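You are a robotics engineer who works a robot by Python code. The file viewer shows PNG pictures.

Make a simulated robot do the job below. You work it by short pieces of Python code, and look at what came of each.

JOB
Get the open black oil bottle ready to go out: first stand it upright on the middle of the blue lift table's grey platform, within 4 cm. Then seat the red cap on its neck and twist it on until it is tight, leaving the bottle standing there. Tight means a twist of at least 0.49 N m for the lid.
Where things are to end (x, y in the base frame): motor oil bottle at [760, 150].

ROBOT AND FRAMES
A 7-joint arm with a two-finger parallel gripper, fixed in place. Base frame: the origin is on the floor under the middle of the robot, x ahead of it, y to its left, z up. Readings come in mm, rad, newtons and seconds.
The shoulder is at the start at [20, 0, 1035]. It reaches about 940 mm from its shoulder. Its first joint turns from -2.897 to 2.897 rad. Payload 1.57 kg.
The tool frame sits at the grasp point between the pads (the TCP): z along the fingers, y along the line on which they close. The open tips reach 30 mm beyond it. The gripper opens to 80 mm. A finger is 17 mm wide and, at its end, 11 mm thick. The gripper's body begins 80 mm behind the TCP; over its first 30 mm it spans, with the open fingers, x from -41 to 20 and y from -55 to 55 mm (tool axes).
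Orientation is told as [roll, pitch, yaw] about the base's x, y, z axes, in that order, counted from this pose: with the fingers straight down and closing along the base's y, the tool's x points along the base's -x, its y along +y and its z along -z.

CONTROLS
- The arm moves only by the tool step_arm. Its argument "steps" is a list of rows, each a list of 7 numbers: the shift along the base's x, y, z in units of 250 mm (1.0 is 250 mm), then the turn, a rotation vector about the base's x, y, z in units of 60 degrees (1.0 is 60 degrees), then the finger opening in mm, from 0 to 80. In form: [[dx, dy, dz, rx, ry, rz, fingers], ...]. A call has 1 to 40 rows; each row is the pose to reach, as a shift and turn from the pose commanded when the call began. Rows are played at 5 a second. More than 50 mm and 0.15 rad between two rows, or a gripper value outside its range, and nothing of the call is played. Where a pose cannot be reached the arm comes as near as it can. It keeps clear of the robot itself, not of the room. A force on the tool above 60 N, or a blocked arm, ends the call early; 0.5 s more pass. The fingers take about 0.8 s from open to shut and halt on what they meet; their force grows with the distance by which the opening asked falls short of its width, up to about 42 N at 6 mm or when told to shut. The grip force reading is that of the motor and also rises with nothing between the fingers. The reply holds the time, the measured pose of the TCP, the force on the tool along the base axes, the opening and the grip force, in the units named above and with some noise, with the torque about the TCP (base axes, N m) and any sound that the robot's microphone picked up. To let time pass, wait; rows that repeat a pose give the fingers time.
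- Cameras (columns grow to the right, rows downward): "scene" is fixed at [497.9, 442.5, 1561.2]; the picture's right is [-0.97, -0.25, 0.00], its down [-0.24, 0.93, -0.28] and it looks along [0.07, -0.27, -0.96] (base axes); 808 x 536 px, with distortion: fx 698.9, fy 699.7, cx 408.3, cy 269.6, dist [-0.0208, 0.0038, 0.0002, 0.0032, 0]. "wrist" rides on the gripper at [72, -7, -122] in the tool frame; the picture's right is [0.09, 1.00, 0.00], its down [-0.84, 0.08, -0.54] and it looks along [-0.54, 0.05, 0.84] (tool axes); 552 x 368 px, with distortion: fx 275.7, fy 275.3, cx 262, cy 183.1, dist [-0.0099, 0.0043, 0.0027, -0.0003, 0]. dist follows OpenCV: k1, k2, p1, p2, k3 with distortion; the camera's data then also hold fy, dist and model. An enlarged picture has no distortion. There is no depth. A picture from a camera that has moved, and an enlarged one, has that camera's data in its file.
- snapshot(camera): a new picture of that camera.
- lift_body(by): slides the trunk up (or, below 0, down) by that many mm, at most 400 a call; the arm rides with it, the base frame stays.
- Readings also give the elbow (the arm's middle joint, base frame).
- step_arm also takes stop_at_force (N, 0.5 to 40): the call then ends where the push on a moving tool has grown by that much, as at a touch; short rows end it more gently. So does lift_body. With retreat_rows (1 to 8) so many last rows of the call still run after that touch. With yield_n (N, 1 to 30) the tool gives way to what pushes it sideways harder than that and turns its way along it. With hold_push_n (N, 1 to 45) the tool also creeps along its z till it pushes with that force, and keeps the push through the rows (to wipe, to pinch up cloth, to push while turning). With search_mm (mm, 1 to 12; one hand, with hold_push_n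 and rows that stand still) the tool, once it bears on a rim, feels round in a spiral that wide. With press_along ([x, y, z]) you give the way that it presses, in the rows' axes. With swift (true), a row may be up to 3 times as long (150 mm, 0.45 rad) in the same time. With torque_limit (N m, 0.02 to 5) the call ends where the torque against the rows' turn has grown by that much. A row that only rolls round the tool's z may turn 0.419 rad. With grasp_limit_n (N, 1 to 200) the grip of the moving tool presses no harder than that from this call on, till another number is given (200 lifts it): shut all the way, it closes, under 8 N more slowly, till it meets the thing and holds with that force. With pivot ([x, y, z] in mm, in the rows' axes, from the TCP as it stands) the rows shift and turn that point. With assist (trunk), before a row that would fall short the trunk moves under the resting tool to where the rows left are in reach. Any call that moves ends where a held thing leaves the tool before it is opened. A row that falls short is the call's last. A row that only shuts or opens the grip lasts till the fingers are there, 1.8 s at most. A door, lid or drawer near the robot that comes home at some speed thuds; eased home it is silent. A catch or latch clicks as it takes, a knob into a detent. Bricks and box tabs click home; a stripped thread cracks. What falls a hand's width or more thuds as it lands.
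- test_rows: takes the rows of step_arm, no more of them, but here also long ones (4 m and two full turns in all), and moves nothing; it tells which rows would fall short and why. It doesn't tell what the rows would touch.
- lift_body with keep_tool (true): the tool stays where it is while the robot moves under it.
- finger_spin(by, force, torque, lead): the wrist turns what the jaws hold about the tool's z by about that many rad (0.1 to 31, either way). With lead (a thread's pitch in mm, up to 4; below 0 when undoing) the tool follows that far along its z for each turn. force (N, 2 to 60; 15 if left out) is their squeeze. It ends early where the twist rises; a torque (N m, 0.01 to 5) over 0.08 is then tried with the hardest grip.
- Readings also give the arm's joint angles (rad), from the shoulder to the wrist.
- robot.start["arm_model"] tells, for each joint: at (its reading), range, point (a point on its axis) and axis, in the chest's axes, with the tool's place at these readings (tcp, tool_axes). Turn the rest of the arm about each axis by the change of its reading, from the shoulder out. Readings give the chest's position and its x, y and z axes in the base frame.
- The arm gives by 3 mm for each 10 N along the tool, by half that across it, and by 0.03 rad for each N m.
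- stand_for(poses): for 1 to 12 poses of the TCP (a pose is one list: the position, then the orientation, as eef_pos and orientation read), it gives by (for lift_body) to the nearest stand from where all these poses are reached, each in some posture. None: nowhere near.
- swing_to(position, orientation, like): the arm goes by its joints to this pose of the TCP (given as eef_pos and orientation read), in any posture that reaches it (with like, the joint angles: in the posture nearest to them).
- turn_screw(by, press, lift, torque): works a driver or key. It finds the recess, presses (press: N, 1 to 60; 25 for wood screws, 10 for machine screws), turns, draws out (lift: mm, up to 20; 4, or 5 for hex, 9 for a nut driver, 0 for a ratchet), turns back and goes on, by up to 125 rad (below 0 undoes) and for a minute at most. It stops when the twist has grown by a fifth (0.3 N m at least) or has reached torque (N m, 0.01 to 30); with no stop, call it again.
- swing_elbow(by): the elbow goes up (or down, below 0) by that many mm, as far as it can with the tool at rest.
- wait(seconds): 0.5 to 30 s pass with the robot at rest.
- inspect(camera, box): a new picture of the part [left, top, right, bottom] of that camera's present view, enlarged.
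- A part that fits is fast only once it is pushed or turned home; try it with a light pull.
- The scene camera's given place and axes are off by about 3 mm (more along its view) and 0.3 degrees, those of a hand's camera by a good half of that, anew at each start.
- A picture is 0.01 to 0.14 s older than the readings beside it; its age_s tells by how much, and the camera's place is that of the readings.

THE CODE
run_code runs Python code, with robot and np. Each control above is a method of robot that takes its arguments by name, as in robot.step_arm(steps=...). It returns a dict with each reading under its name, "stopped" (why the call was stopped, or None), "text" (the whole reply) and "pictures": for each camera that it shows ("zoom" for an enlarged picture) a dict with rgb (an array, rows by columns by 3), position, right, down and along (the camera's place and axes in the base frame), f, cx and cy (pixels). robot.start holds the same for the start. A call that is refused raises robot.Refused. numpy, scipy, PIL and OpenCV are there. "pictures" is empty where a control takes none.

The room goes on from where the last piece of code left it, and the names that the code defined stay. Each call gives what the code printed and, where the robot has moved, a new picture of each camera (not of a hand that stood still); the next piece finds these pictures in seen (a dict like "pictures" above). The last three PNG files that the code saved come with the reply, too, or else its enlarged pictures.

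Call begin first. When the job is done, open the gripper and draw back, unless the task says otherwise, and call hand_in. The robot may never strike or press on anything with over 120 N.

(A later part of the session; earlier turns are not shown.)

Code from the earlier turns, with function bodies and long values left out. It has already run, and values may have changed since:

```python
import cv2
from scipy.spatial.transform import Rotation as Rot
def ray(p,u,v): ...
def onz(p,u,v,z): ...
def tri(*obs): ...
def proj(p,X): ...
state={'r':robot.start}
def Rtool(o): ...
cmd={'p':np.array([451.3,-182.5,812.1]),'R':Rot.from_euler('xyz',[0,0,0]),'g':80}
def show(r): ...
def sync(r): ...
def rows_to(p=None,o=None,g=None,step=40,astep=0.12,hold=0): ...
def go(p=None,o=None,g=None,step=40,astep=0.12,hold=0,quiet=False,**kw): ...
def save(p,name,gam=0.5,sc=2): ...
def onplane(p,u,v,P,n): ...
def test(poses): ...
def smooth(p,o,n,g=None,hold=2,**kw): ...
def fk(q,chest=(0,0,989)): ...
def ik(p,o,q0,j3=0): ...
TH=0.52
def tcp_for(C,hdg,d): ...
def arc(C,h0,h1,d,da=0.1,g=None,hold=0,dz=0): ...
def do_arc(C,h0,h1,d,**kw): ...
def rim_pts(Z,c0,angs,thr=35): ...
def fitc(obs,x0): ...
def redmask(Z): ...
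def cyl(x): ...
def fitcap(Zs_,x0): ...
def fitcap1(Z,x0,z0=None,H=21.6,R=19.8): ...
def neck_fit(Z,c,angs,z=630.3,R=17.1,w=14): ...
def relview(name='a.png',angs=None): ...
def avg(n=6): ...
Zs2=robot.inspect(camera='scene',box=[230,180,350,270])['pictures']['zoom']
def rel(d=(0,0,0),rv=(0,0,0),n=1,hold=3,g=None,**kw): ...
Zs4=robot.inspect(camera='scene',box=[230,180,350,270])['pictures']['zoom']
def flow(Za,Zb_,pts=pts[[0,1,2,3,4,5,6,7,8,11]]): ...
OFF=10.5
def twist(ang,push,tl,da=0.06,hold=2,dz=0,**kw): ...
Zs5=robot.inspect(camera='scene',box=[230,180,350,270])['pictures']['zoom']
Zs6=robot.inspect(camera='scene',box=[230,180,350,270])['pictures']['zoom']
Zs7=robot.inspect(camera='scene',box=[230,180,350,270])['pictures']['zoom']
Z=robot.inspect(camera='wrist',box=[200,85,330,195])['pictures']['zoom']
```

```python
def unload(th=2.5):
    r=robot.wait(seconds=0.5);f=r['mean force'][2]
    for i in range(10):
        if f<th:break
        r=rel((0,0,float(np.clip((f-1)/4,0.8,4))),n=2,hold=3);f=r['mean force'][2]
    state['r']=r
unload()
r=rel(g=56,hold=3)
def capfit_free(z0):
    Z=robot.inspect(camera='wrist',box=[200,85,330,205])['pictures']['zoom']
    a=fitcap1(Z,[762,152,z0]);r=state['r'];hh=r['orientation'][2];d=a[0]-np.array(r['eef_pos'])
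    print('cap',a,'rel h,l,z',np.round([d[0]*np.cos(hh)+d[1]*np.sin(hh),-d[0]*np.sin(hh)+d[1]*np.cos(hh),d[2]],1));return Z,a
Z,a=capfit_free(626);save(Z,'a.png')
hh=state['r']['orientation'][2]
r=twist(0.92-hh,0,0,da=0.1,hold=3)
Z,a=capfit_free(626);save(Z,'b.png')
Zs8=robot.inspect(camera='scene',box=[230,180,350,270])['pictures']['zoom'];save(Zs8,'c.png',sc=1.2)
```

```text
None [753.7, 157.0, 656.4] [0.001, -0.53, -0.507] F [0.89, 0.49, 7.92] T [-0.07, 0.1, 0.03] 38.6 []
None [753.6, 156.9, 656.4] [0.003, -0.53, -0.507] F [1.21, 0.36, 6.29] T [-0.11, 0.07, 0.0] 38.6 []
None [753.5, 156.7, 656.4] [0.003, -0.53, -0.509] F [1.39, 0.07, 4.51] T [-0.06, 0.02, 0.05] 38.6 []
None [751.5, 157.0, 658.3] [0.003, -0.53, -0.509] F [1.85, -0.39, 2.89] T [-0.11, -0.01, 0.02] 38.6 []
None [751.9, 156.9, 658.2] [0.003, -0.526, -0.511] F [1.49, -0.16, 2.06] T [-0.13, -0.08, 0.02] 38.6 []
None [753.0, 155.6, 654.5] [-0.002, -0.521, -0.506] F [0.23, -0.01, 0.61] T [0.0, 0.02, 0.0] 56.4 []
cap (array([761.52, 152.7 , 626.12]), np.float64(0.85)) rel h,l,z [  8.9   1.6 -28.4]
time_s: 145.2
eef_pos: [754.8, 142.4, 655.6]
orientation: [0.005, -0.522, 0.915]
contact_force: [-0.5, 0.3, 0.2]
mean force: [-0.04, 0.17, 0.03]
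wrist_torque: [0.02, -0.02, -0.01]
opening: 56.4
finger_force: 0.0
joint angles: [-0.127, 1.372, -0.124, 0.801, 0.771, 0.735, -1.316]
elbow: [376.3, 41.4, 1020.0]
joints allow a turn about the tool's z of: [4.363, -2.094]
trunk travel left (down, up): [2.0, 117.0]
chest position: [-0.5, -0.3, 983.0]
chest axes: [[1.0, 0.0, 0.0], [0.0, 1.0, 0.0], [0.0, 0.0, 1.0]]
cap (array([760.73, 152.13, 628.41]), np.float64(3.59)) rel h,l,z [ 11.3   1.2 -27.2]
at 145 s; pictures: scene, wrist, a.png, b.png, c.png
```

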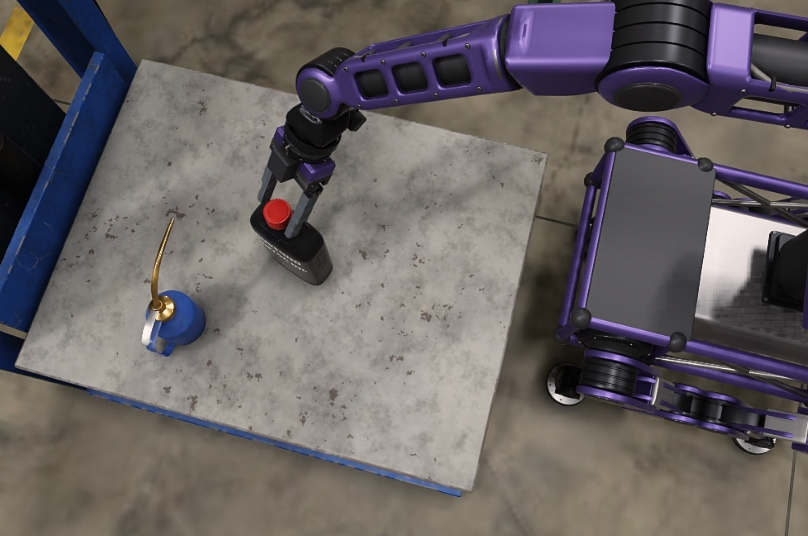

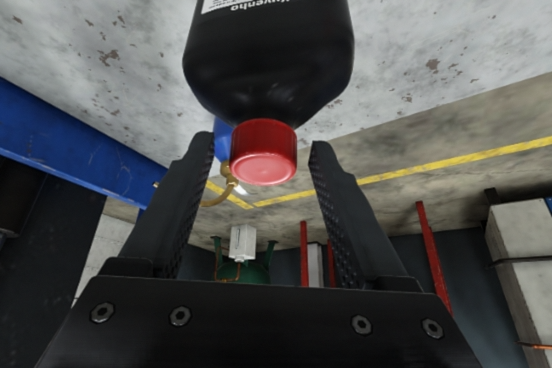

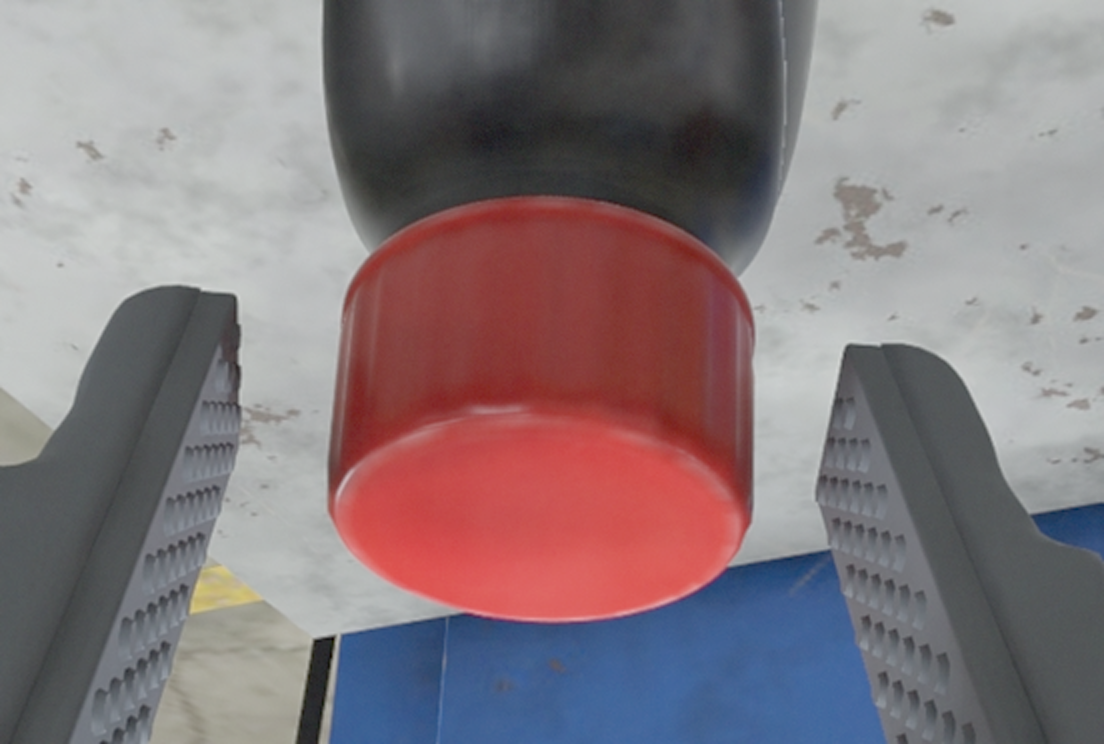

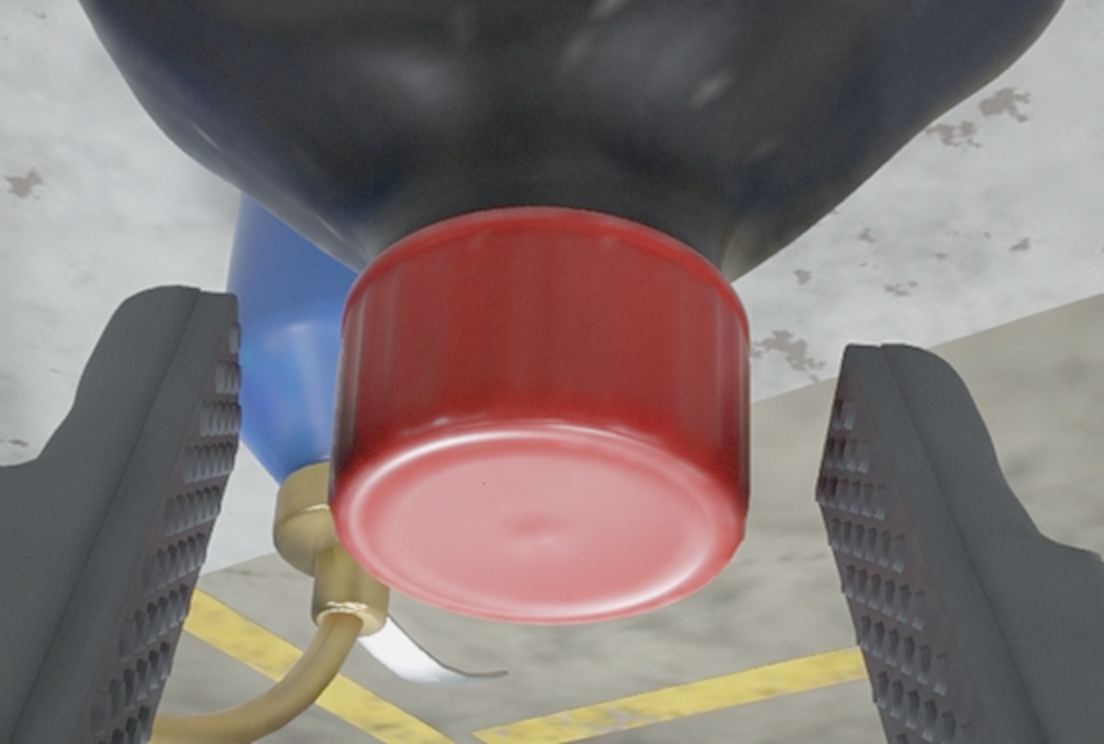

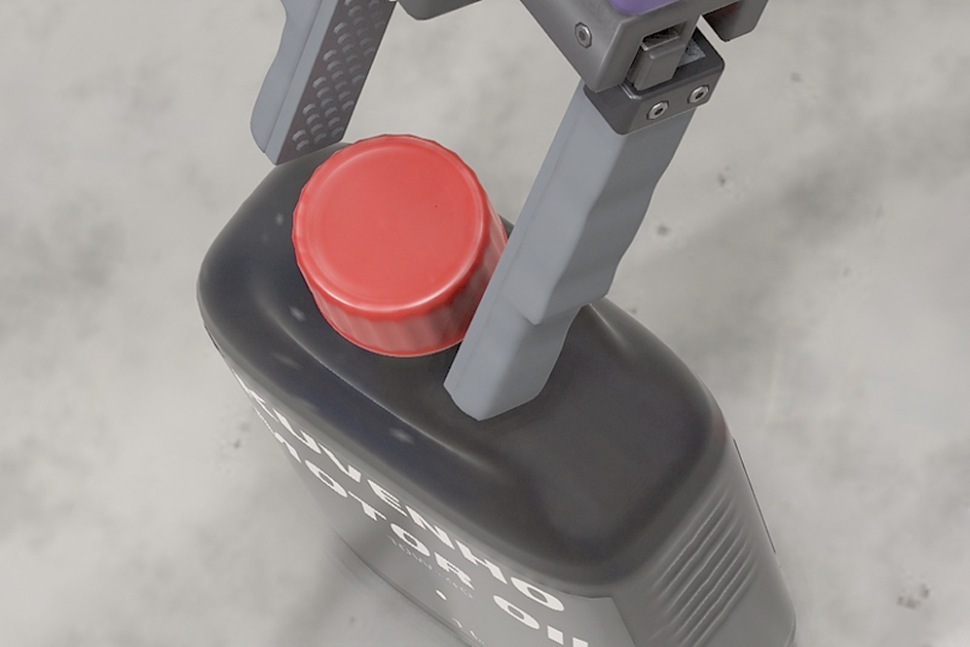

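```python
def grip():
    r=rel(g=45,hold=1)
    r=rel(g=0,hold=4,grasp_limit_n=15)
    r=rel(g=0,hold=3,grasp_limit_n=200)
def press(f,n=6):
    r=robot.step_arm(steps=[[0,0,0,0,0,0,cmd['g']]]*n,hold_push_n=f,press_along=[0,0,-1]);state['r']=r
    print('press',r['stopped'],r['eef_pos'],r['orientation'],r['contact_force'],r['wrist_torque'])
def brief(r): 
    print(r['stopped'],r['time_s'],r['eef_pos'],r['orientation'],'F',r.get('mean force',r['contact_force']),'T',r['wrist_torque'],r['opening'],r['joint angles'])
    for l in r['text'].split('\n'):
        if not any(l.startswith(k) for k in ['time_s','eef_pos','orientation','contact_force','mean force','wrist_torque','opening','finger_force','joint','elbow','trunk','chest']): print('  >>',l)
def twist(ang,push,tl,da=0.06,hold=2,dz=0,**kw):
    r0=state['r'];hh=r0['orientation'][2]
    piv=[float(OFF*np.cos(hh)),float(OFF*np.sin(hh)),-20.]
    n=int(np.ceil(abs(ang)/da))
    rows=[[0,0,float(dz*i/n/250),0,0,float(ang*i/n/(np.pi/3)),cmd['g']] for i in range(1,n+1)]
    rows+=[rows[-1]]*hold
    k=dict(steps=rows,pivot=piv)
    if tl: k['torque_limit']=tl
    if push: k.update(hold_push_n=push,press_along=[0,0,-1])
    k.update(kw)
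    r=robot.step_arm(**k);state['r']=r;brief(r);return r
grip();press(14)
r=twist(-0.5-state['r']['orientation'][2],14,0.25,da=0.045)
A=avg(4)
Zs9=robot.inspect(camera='scene',box=[230,180,350,270])['pictures']['zoom']
Z=robot.inspect(camera='wrist',box=[200,85,330,195])['pictures']['zoom'];save(Z,'a.png');save(Zs9,'b.png',sc=1.2)
```

```text
None [754.8, 142.5, 655.7] [0.006, -0.521, 0.914] F [-0.23, 0.39, -0.06] T [-0.01, 0.0, 0.0] 44.5 []
None [754.5, 142.8, 655.6] [0.005, -0.522, 0.914] F [-0.31, 0.09, 0.15] T [-0.01, -0.04, 0.01] 38.8 []
None [754.5, 142.8, 655.6] [0.005, -0.522, 0.914] F [0.03, 0.43, -0.07] T [-0.01, 0.02, 0.03] 38.2 []
press None [755.1, 142.8, 655.7] [0.008, -0.526, 0.914] [-4.8, -0.6, 13.3] [-0.03, 0.21, 0.0]
None 156.9 [753.3, 158.9, 656.3] [0.016, -0.529, -0.499] F [-2.67, 0.73, 13.86] T [0.15, -0.3, 0.03] 38.4 [-0.661, 1.545, -0.979, 0.826, 0.81, 0.702, 0.625]
P [753.3 158.9 656.3] O [ 0.015 -0.526 -0.5  ] F [-2.48  1.15 13.3 ] T [ 0.2   -0.282  0.04 ]
at 159 s; pictures: scene, wrist, a.png, b.png
```

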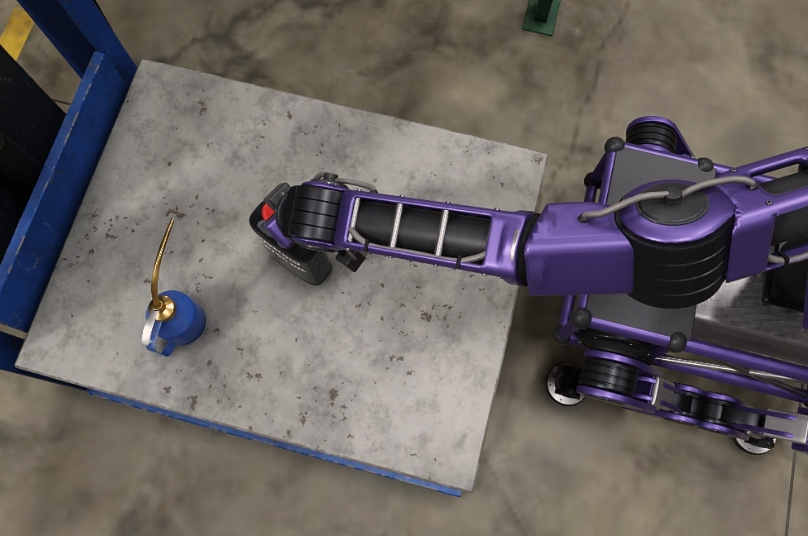

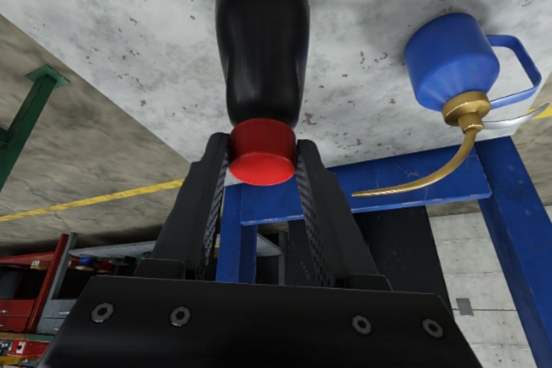

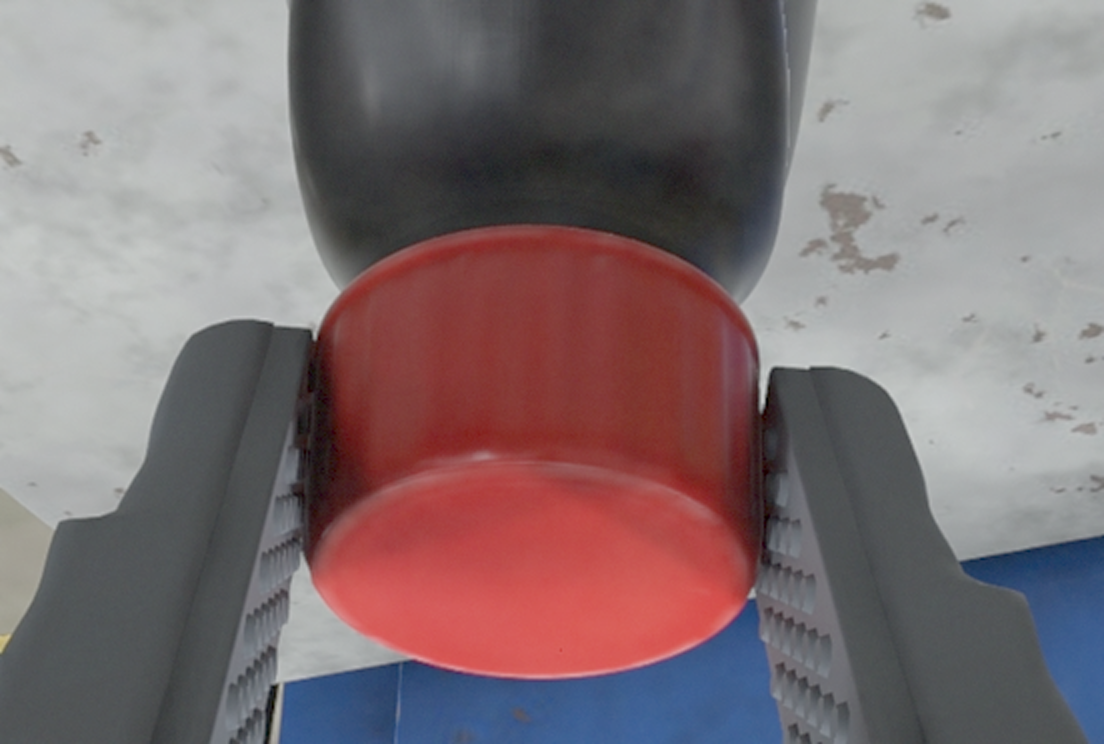

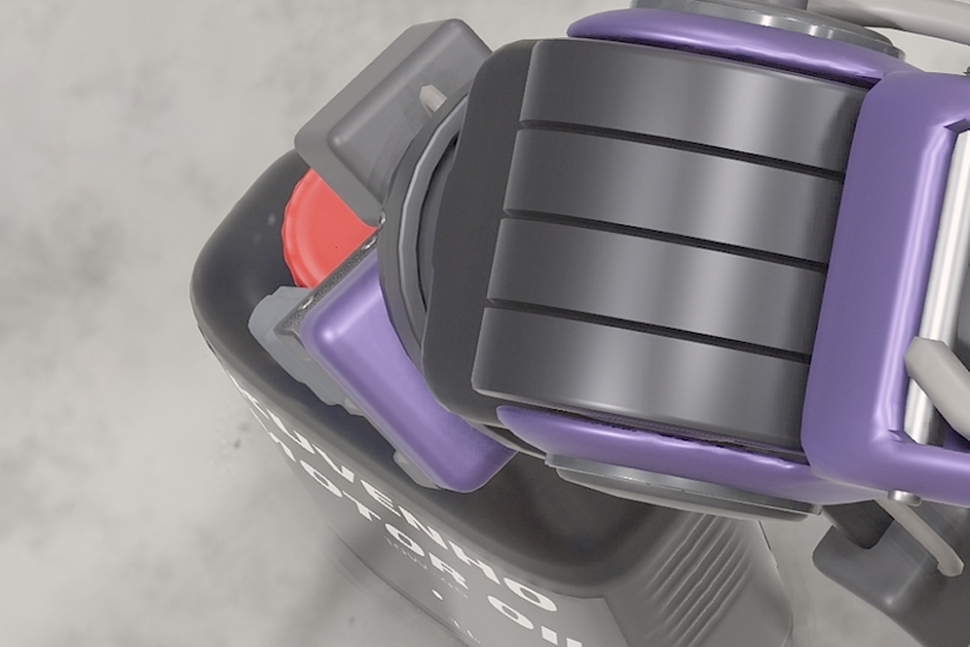

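```python
def redmask(Z):
    a=cv2.GaussianBlur(Z['rgb'].astype(np.float32),(0,0),0.7);R_,G_,B_=a[...,0],a[...,1],a[...,2]
    m=((R_-G_>0.25*R_)&(R_-B_>0.2*R_)&(R_>30)&(G_-B_<0.13*R_)).astype(np.uint8)
    m=cv2.morphologyEx(m,cv2.MORPH_OPEN,np.ones((9,9),np.uint8))
    cs,_=cv2.findContours(m,cv2.RETR_EXTERNAL,cv2.CHAIN_APPROX_NONE);c=max(cs,key=cv2.contourArea)
    return c[:,0].astype(float)
unload()
r=rel(g=56,hold=3)
Z,a=capfit_free(626)
hh=state['r']['orientation'][2]
r=twist(0.92-hh,0,0,da=0.1,hold=3)
Z,a=capfit_free(626);save(Z,'b.png')
Zs10=robot.inspect(camera='scene',box=[230,180,350,270])['pictures']['zoom'];save(Zs10,'c.png',sc=1.2)
```

```text
None [752.8, 158.8, 656.3] [0.015, -0.526, -0.5] F [-1.36, 1.1, 8.17] T [0.22, -0.36, 0.03] 38.5 []
None [752.3, 158.8, 656.7] [0.016, -0.524, -0.501] F [-0.13, 1.09, 4.54] T [0.25, -0.39, 0.04] 38.5 []
None [752.5, 158.4, 656.7] [0.019, -0.525, -0.503] F [-0.39, 1.36, 4.51] T [0.31, -0.35, 0.04] 38.5 []
None [753.6, 156.8, 657.4] [0.019, -0.52, -0.502] F [-0.7, 1.71, 3.48] T [0.35, -0.3, 0.06] 38.5 []
None [753.6, 156.6, 657.4] [0.018, -0.521, -0.503] F [-0.12, 1.76, 2.13] T [0.34, -0.36, 0.04] 38.5 []
None [751.0, 156.0, 654.0] [0.003, -0.52, -0.496] F [-0.27, 0.44, 0.37] T [-0.04, -0.01, -0.01] 56.5 []
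cap (array([761.63, 152.45, 625.77]), np.float64(0.7)) rel h,l,z [ 11.    1.9 -28.2]
None 169.8 [754.0, 143.1, 655.1] [0.001, -0.518, 0.911] F [0.23, -0.25, 0.42] T [-0.02, -0.01, -0.01] 56.5 [-0.112, 1.368, -0.077, 0.808, 0.707, 0.716, -1.288]
cap (array([761.78, 151.  , 625.42]), np.float64(1.06)) rel h,l,z [ 11.   -1.3 -29.7]
at 170 s; pictures: scene, wrist, b.png, c.png
```

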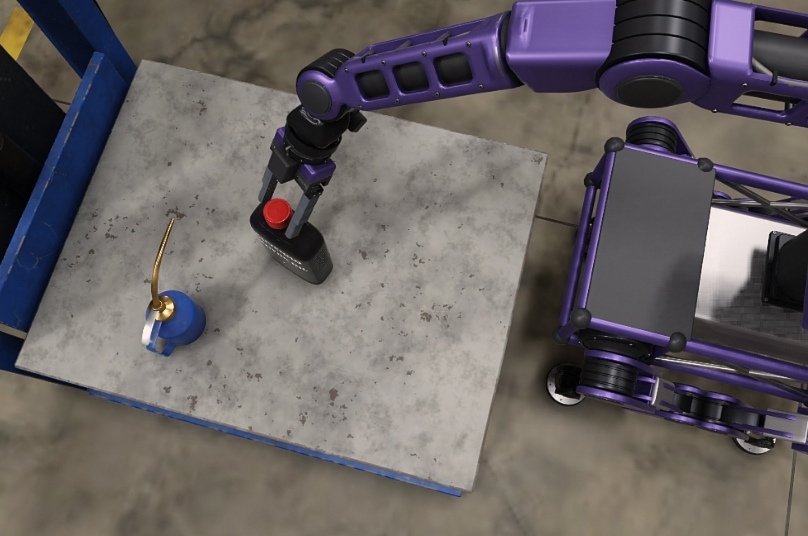

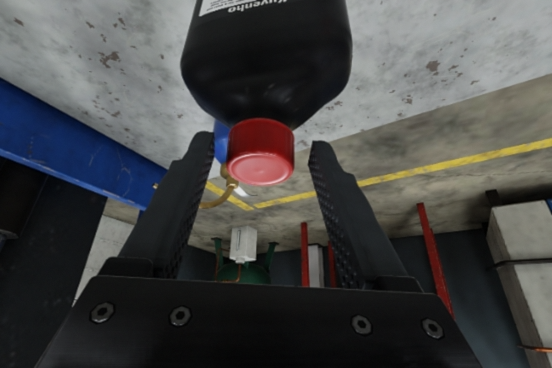

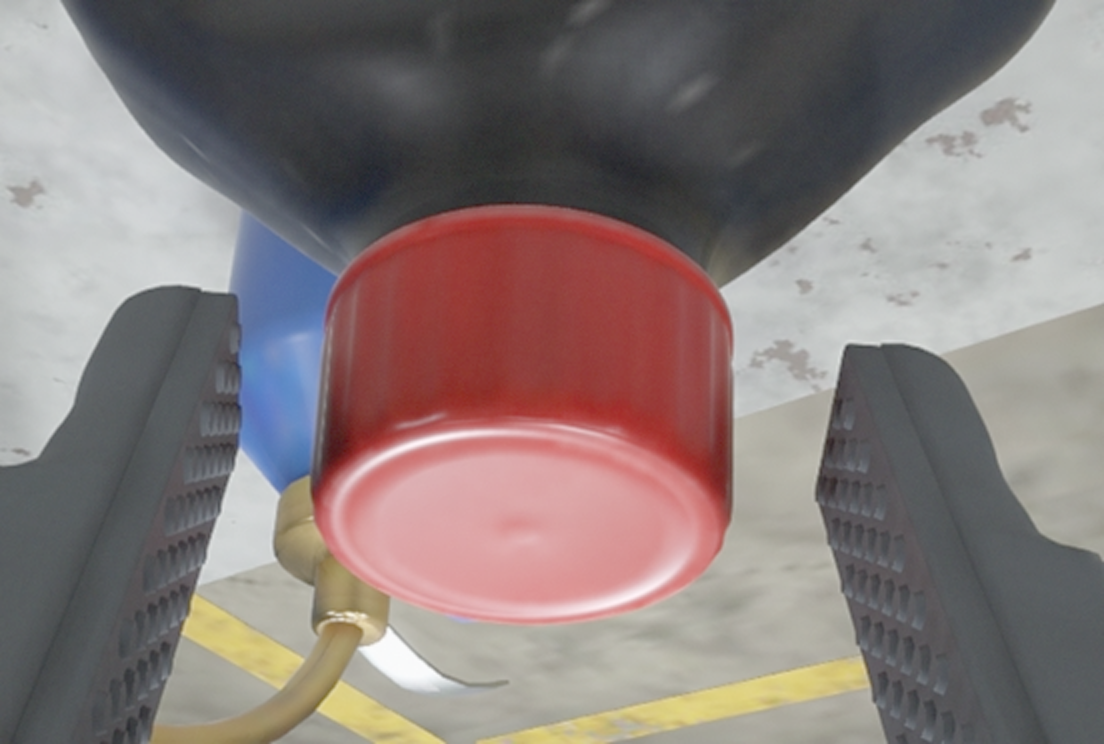

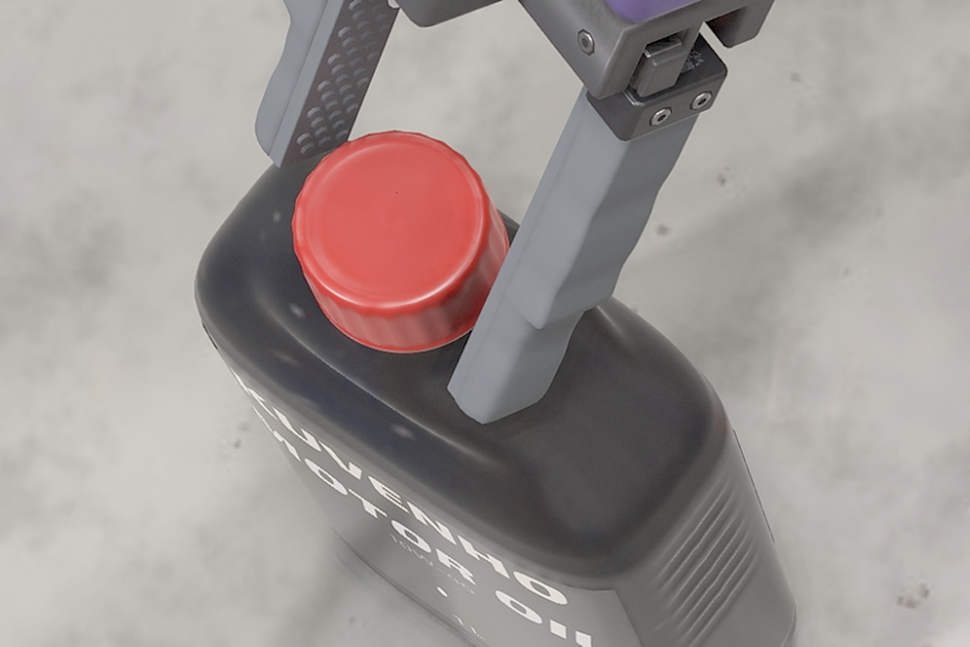

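```python
def centre(hT=10.5,lT=1.0,zT=-30.3):
    global OFF
    for it in range(3):
        Z,a=capfit_free(625);r=state['r'];hh=r['orientation'][2];d=a[0]-np.array(r['eef_pos'])
        hv=np.array([np.cos(hh),np.sin(hh),0]);lv=np.array([-hv[1],hv[0],0])
        e=hv*(d@hv-hT)+lv*(d@lv-lT)+np.array([0,0,d[2]-zT])
        if abs(d@lv-lT)<0.8 and np.linalg.norm(e)<2.2 or it==2: break
        Rc=Rot.from_euler('xyz',[0,-TH,hh])*Rot.from_euler('xyz',r['orientation']).inv()
        rel(np.clip(e,-4,4),n=2,hold=4)
    OFF=float(d@hv+0.8);print('OFF',OFF)
centre()
grip();press(14)
r=twist(-0.5-state['r']['orientation'][2],14,0.25,da=0.045)
A=avg(4)
Zs11=robot.inspect(camera='scene',box=[230,180,350,270])['pictures']['zoom']
Z=robot.inspect(camera='wrist',box=[200,85,330,195])['pictures']['zoom'];save(Z,'a.png');save(Zs11,'b.png',sc=1.2)
```

```text
cap (array([761.8 , 151.02, 625.41]), np.float64(1.04)) rel h,l,z [ 11.   -1.3 -29.7]
None [756.2, 141.5, 656.2] [0.001, -0.518, 0.922] F [-0.02, 0.07, 0.02] T [-0.02, 0.03, -0.01] 56.5 []
cap (array([761.91, 151.8 , 626.21]), np.float64(1.04)) rel h,l,z [ 11.7   1.7 -30. ]
OFF 12.457300595420204
None [756.2, 141.5, 656.3] [0.001, -0.518, 0.922] F [-0.08, 0.05, -0.15] T [0.0, 0.03, -0.03] 45.4 []
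None [756.3, 142.0, 656.0] [0.003, -0.518, 0.922] F [-0.75, 0.23, 0.29] T [0.07, 0.0, 0.0] 38.7 []
None [756.2, 142.0, 656.0] [0.005, -0.52, 0.914] F [-0.76, 0.73, 0.05] T [0.07, 0.03, 0.02] 38.2 []
press None [756.7, 143.9, 656.1] [0.009, -0.518, 0.911] [-4.8, 0.5, 12.7] [0.12, 0.34, -0.02]
None 183.0 [755.7, 159.0, 654.4] [0.007, -0.531, -0.493] F [-1.33, -1.34, 13.74] T [0.0, -0.05, 0.01] 38.2 [-0.649, 1.55, -0.967, 0.796, 0.77, 0.709, 0.653]
P [755.6 158.7 654.4] O [ 0.003 -0.532 -0.494] F [-1.4  -1.17 13.42] T [-0.03  -0.022 -0.04 ]
at 185 s; pictures: scene, wrist, a.png, b.png
```

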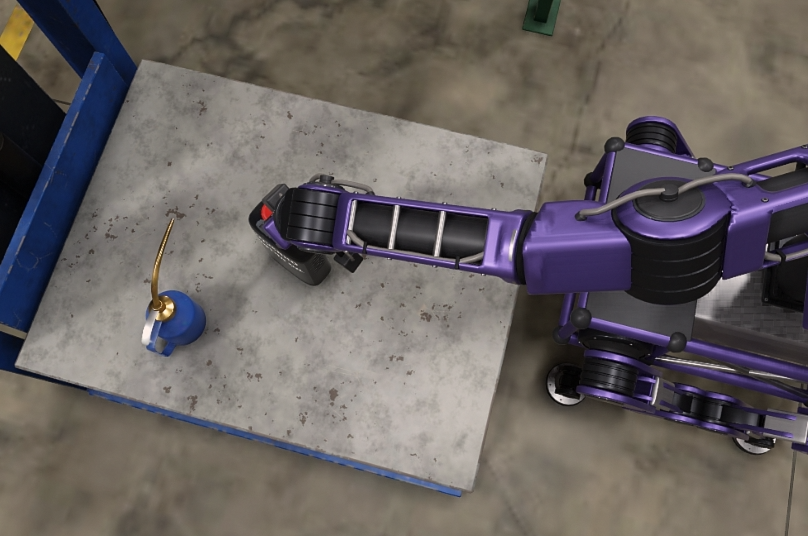

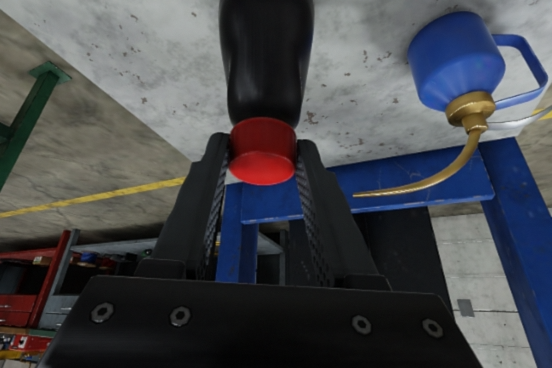

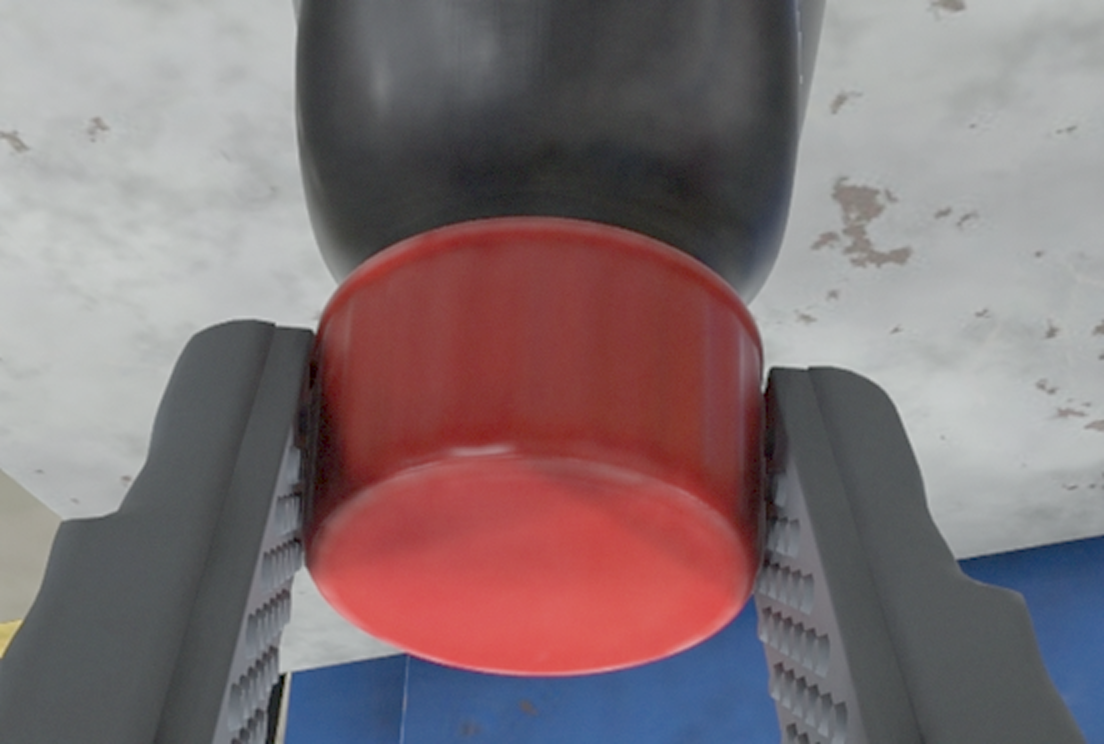

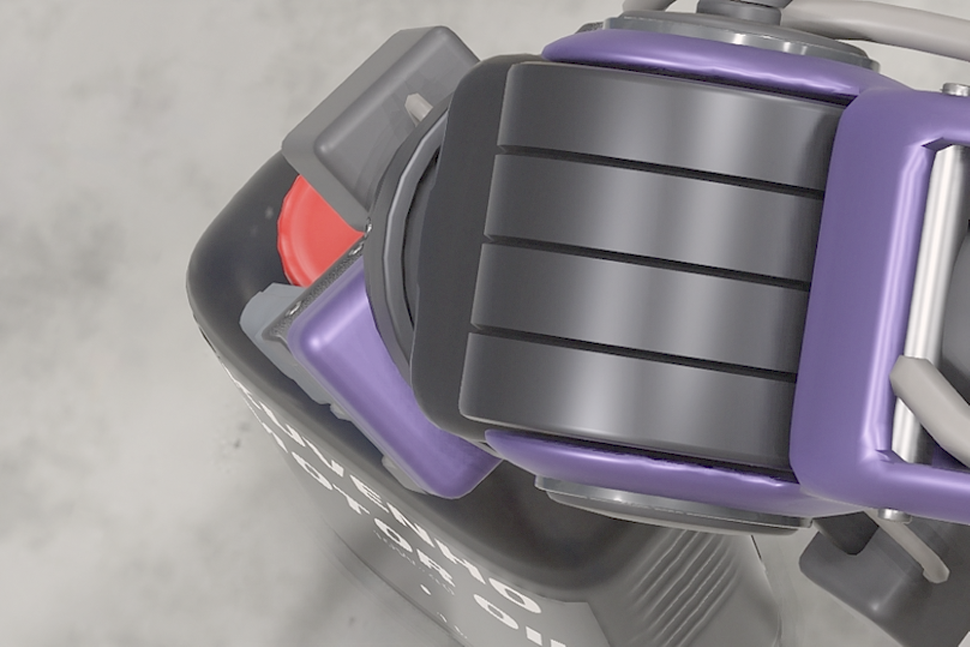

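```python
def regrip(h0=0.92):
    unload();rel(g=56,hold=3)
    twist(h0-state['r']['orientation'][2],0,0,da=0.1,hold=3)
    centre()
    Zs_=robot.inspect(camera='scene',box=[230,180,350,270])['pictures']['zoom'];save(Zs_,'c.png',sc=1.2)
    grip()
def press(f,n=6,dx=0):
    rows=[[float(dx*min(1,(i+1)/4)/250),0,0,0,0,0,cmd['g']] for i in range(n)]
    r=robot.step_arm(steps=rows,hold_push_n=f,press_along=[0,0,-1]);state['r']=r
    print('press',r['stopped'],r['eef_pos'],r['orientation'],r['contact_force'],r['wrist_torque'])
regrip();press(14,dx=-1.5)
r=twist(-0.5-state['r']['orientation'][2],14,0.25,da=0.04)
A=avg(4)
Zs12=robot.inspect(camera='scene',box=[230,180,350,270])['pictures']['zoom']
Z=robot.inspect(camera='wrist',box=[200,85,330,195])['pictures']['zoom'];save(Z,'a.png');save(Zs12,'b.png',sc=1.2)
```

```text
None [754.3, 157.0, 654.5] [0.002, -0.534, -0.493] F [0.98, -0.91, 8.63] T [-0.03, -0.11, 0.0] 38.2 []
None [754.1, 156.9, 654.6] [0.007, -0.532, -0.493] F [2.29, -0.37, 5.85] T [-0.02, -0.2, 0.01] 38.2 []
None [754.3, 157.0, 654.6] [0.007, -0.529, -0.494] F [1.07, -0.91, 4.37] T [0.09, -0.14, 0.01] 38.2 []
None [754.2, 157.0, 654.6] [0.009, -0.529, -0.496] F [1.72, -0.55, 3.03] T [0.03, -0.2, 0.0] 38.2 []
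None [754.2, 157.1, 654.6] [0.009, -0.529, -0.496] F [1.41, -0.72, 2.94] T [0.04, -0.2, 0.0] 38.2 []
None [753.8, 157.5, 654.7] [0.008, -0.529, -0.498] F [1.89, -0.31, 0.74] T [0.02, -0.27, -0.03] 38.2 []
None [752.5, 158.4, 654.4] [0.002, -0.521, -0.495] F [0.51, -0.17, -0.24] T [0.01, 0.02, 0.02] 56.3 []
None 197.4 [755.3, 141.5, 654.7] [0.006, -0.525, 0.92] F [0.31, 0.47, 0.2] T [-0.01, 0.03, 0.01] 56.3 [-0.089, 1.391, -0.035, 0.768, 0.654, 0.726, -1.276]
cap (array([763.65, 153.36, 625.47]), np.float64(0.84)) rel h,l,z [ 14.5   0.5 -29.2]
None [760.3, 144.7, 655.8] [0.006, -0.525, 0.92] F [0.2, -0.27, 0.17] T [0.03, 0.0, 0.0] 56.3 []
cap (array([763.56, 153.31, 624.49]), np.float64(0.92)) rel h,l,z [  8.8   2.6 -31.3]
None [758.3, 144.4, 653.8] [0.006, -0.525, 0.92] F [0.23, 0.43, 0.04] T [-0.02, 0.01, -0.04] 56.3 []
cap (array([762.81, 152.99, 624.43]), np.float64(0.88)) rel h,l,z [  9.6   1.6 -29.4]
OFF 10.366466822574399
None [758.3, 144.4, 653.8] [0.006, -0.525, 0.92] F [0.15, -0.23, 0.13] T [0.01, 0.0, 0.0] 44.9 []
None [758.4, 144.4, 653.8] [0.006, -0.525, 0.919] F [-0.05, -0.16, -0.06] T [0.01, 0.02, -0.05] 38.6 []
None [758.4, 144.4, 653.8] [0.006, -0.525, 0.919] F [0.01, 0.0, 0.31] T [-0.03, -0.03, -0.03] 38.2 []
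press None [758.1, 144.3, 653.8] [0.003, -0.527, 0.919] [1.4, -1.6, 11.0] [0.08, 0.18, 0.0]
None 217.9 [753.6, 158.7, 654.1] [0.006, -0.537, -0.488] F [-0.66, 0.37, 13.91] T [-0.18, -0.1, 0.16] 38.2 [-0.648, 1.548, -0.948, 0.801, 0.745, 0.695, 0.66]
P [753.6 158.7 654.1] O [ 0.004 -0.536 -0.491] F [-0.44  0.64 14.06] T [-0.182 -0.088  0.16 ]
at 220 s; pictures: scene, wrist, c.png, a.png, b.png
```

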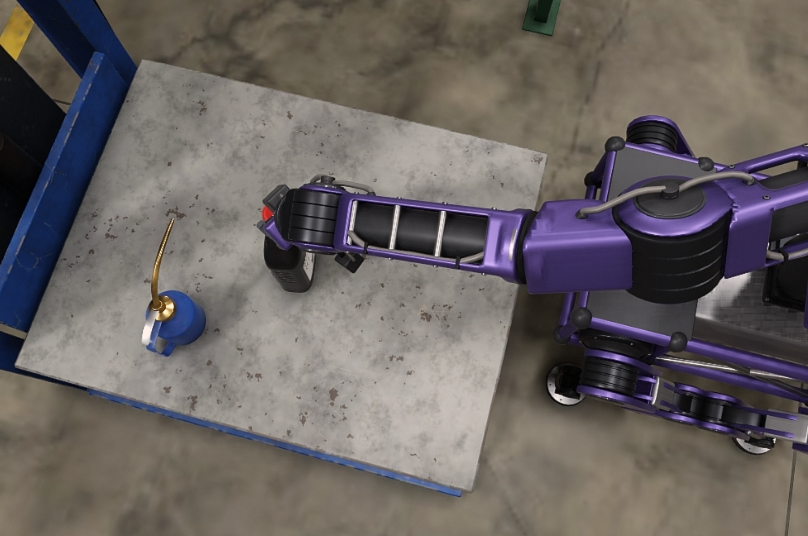

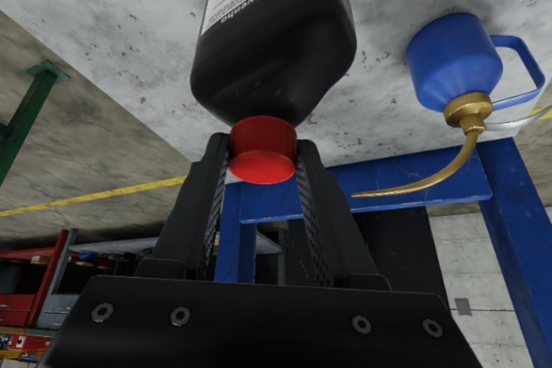

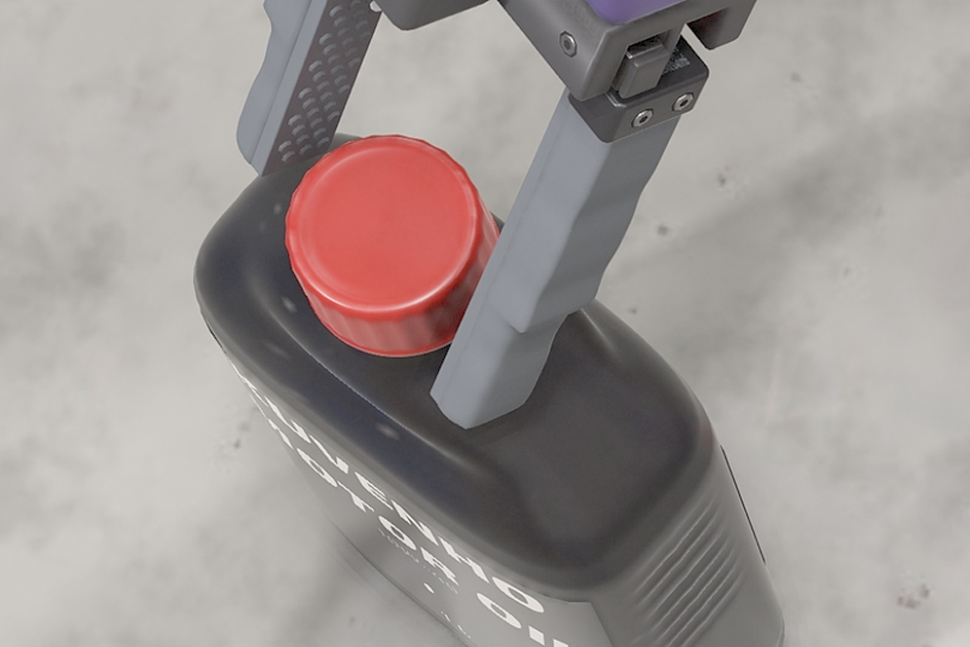

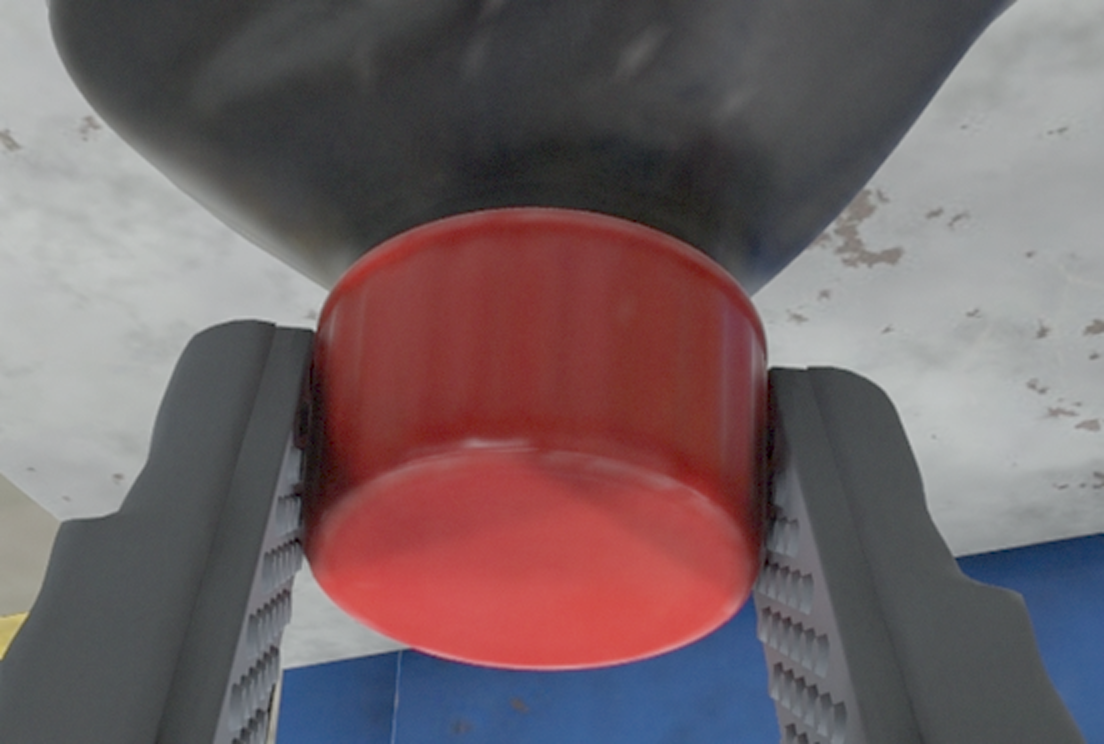

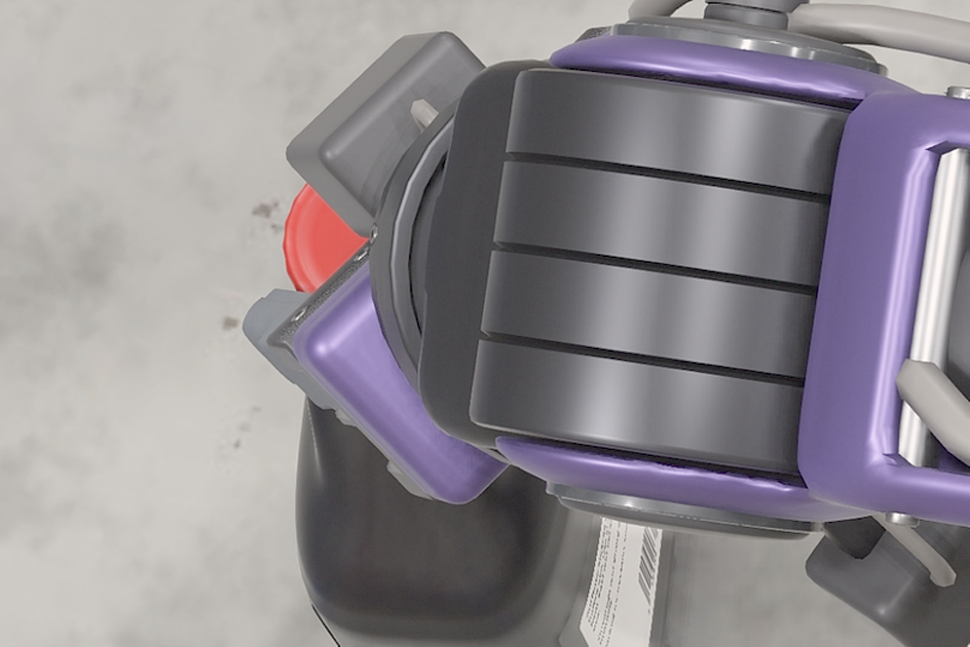

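```python
regrip(0.85)
press(14,dx=-1.5);A=avg(2)
press(28,dx=-1.5);A=avg(3)
Z=robot.inspect(camera='wrist',box=[200,85,330,195])['pictures']['zoom'];save(Z,'a.png')
```

```text
None [753.7, 158.8, 654.2] [0.003, -0.536, -0.493] F [0.29, -0.63, 9.86] T [-0.2, -0.07, 0.09] 38.2 []
None [753.3, 158.7, 654.3] [-0.002, -0.533, -0.493] F [1.0, -0.11, 5.7] T [-0.28, -0.1, 0.09] 38.2 []
None [753.8, 159.1, 655.7] [-0.004, -0.532, -0.492] F [0.49, -0.17, 4.46] T [-0.33, -0.05, -0.04] 38.2 []
None [752.3, 157.7, 655.3] [-0.001, -0.532, -0.495] F [0.53, 0.36, 3.2] T [-0.28, -0.14, 0.02] 38.2 []
None [752.5, 158.2, 655.3] [-0.003, -0.531, -0.492] F [1.02, 0.07, 2.16] T [-0.32, -0.11, 0.06] 38.2 []
None [753.0, 156.4, 654.1] [0.002, -0.518, -0.496] F [0.14, 0.08, 0.53] T [-0.04, -0.03, 0.03] 56.0 []
None 230.6 [755.7, 145.0, 653.1] [0.003, -0.519, 0.847] F [-0.41, -0.02, 0.15] T [0.01, -0.06, 0.0] 56.0 [-0.087, 1.353, 0.01, 0.843, 0.593, 0.641, -1.189]
cap (array([762.01, 154.81, 624.54]), np.float64(1.83)) rel h,l,z [ 11.5   1.8 -28.6]
OFF 12.329300961392748
None [755.7, 144.9, 653.0] [0.003, -0.519, 0.847] F [0.19, 0.17, -0.26] T [0.03, 0.01, -0.01] 45.1 []
None [755.7, 145.4, 653.0] [0.003, -0.519, 0.847] F [-0.7, 0.08, 0.09] T [-0.01, 0.03, -0.01] 38.5 []
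None [755.6, 145.4, 653.0] [0.001, -0.519, 0.847] F [-0.3, 0.5, 0.09] T [-0.01, -0.02, 0.01] 37.8 []
press None [755.8, 145.4, 652.9] [0.003, -0.524, 0.846] [-3.8, 1.3, 14.4] [0.03, 0.23, 0.02]
P [755.8 145.4 652.9] O [ 0.006 -0.524  0.846] F [-3.12  0.22 14.24] T [ 0.1    0.245 -0.02 ]
press None [755.4, 145.3, 652.6] [0.002, -0.533, 0.845] [-3.6, -0.5, 27.3] [0.22, 0.22, -0.05]
P [755.6 145.4 652.6] O [ 0.    -0.536  0.845] F [-4.08 -0.16 27.69] T [ 0.2    0.18  -0.083]
at 239 s; pictures: scene, wrist, c.png, a.png
```

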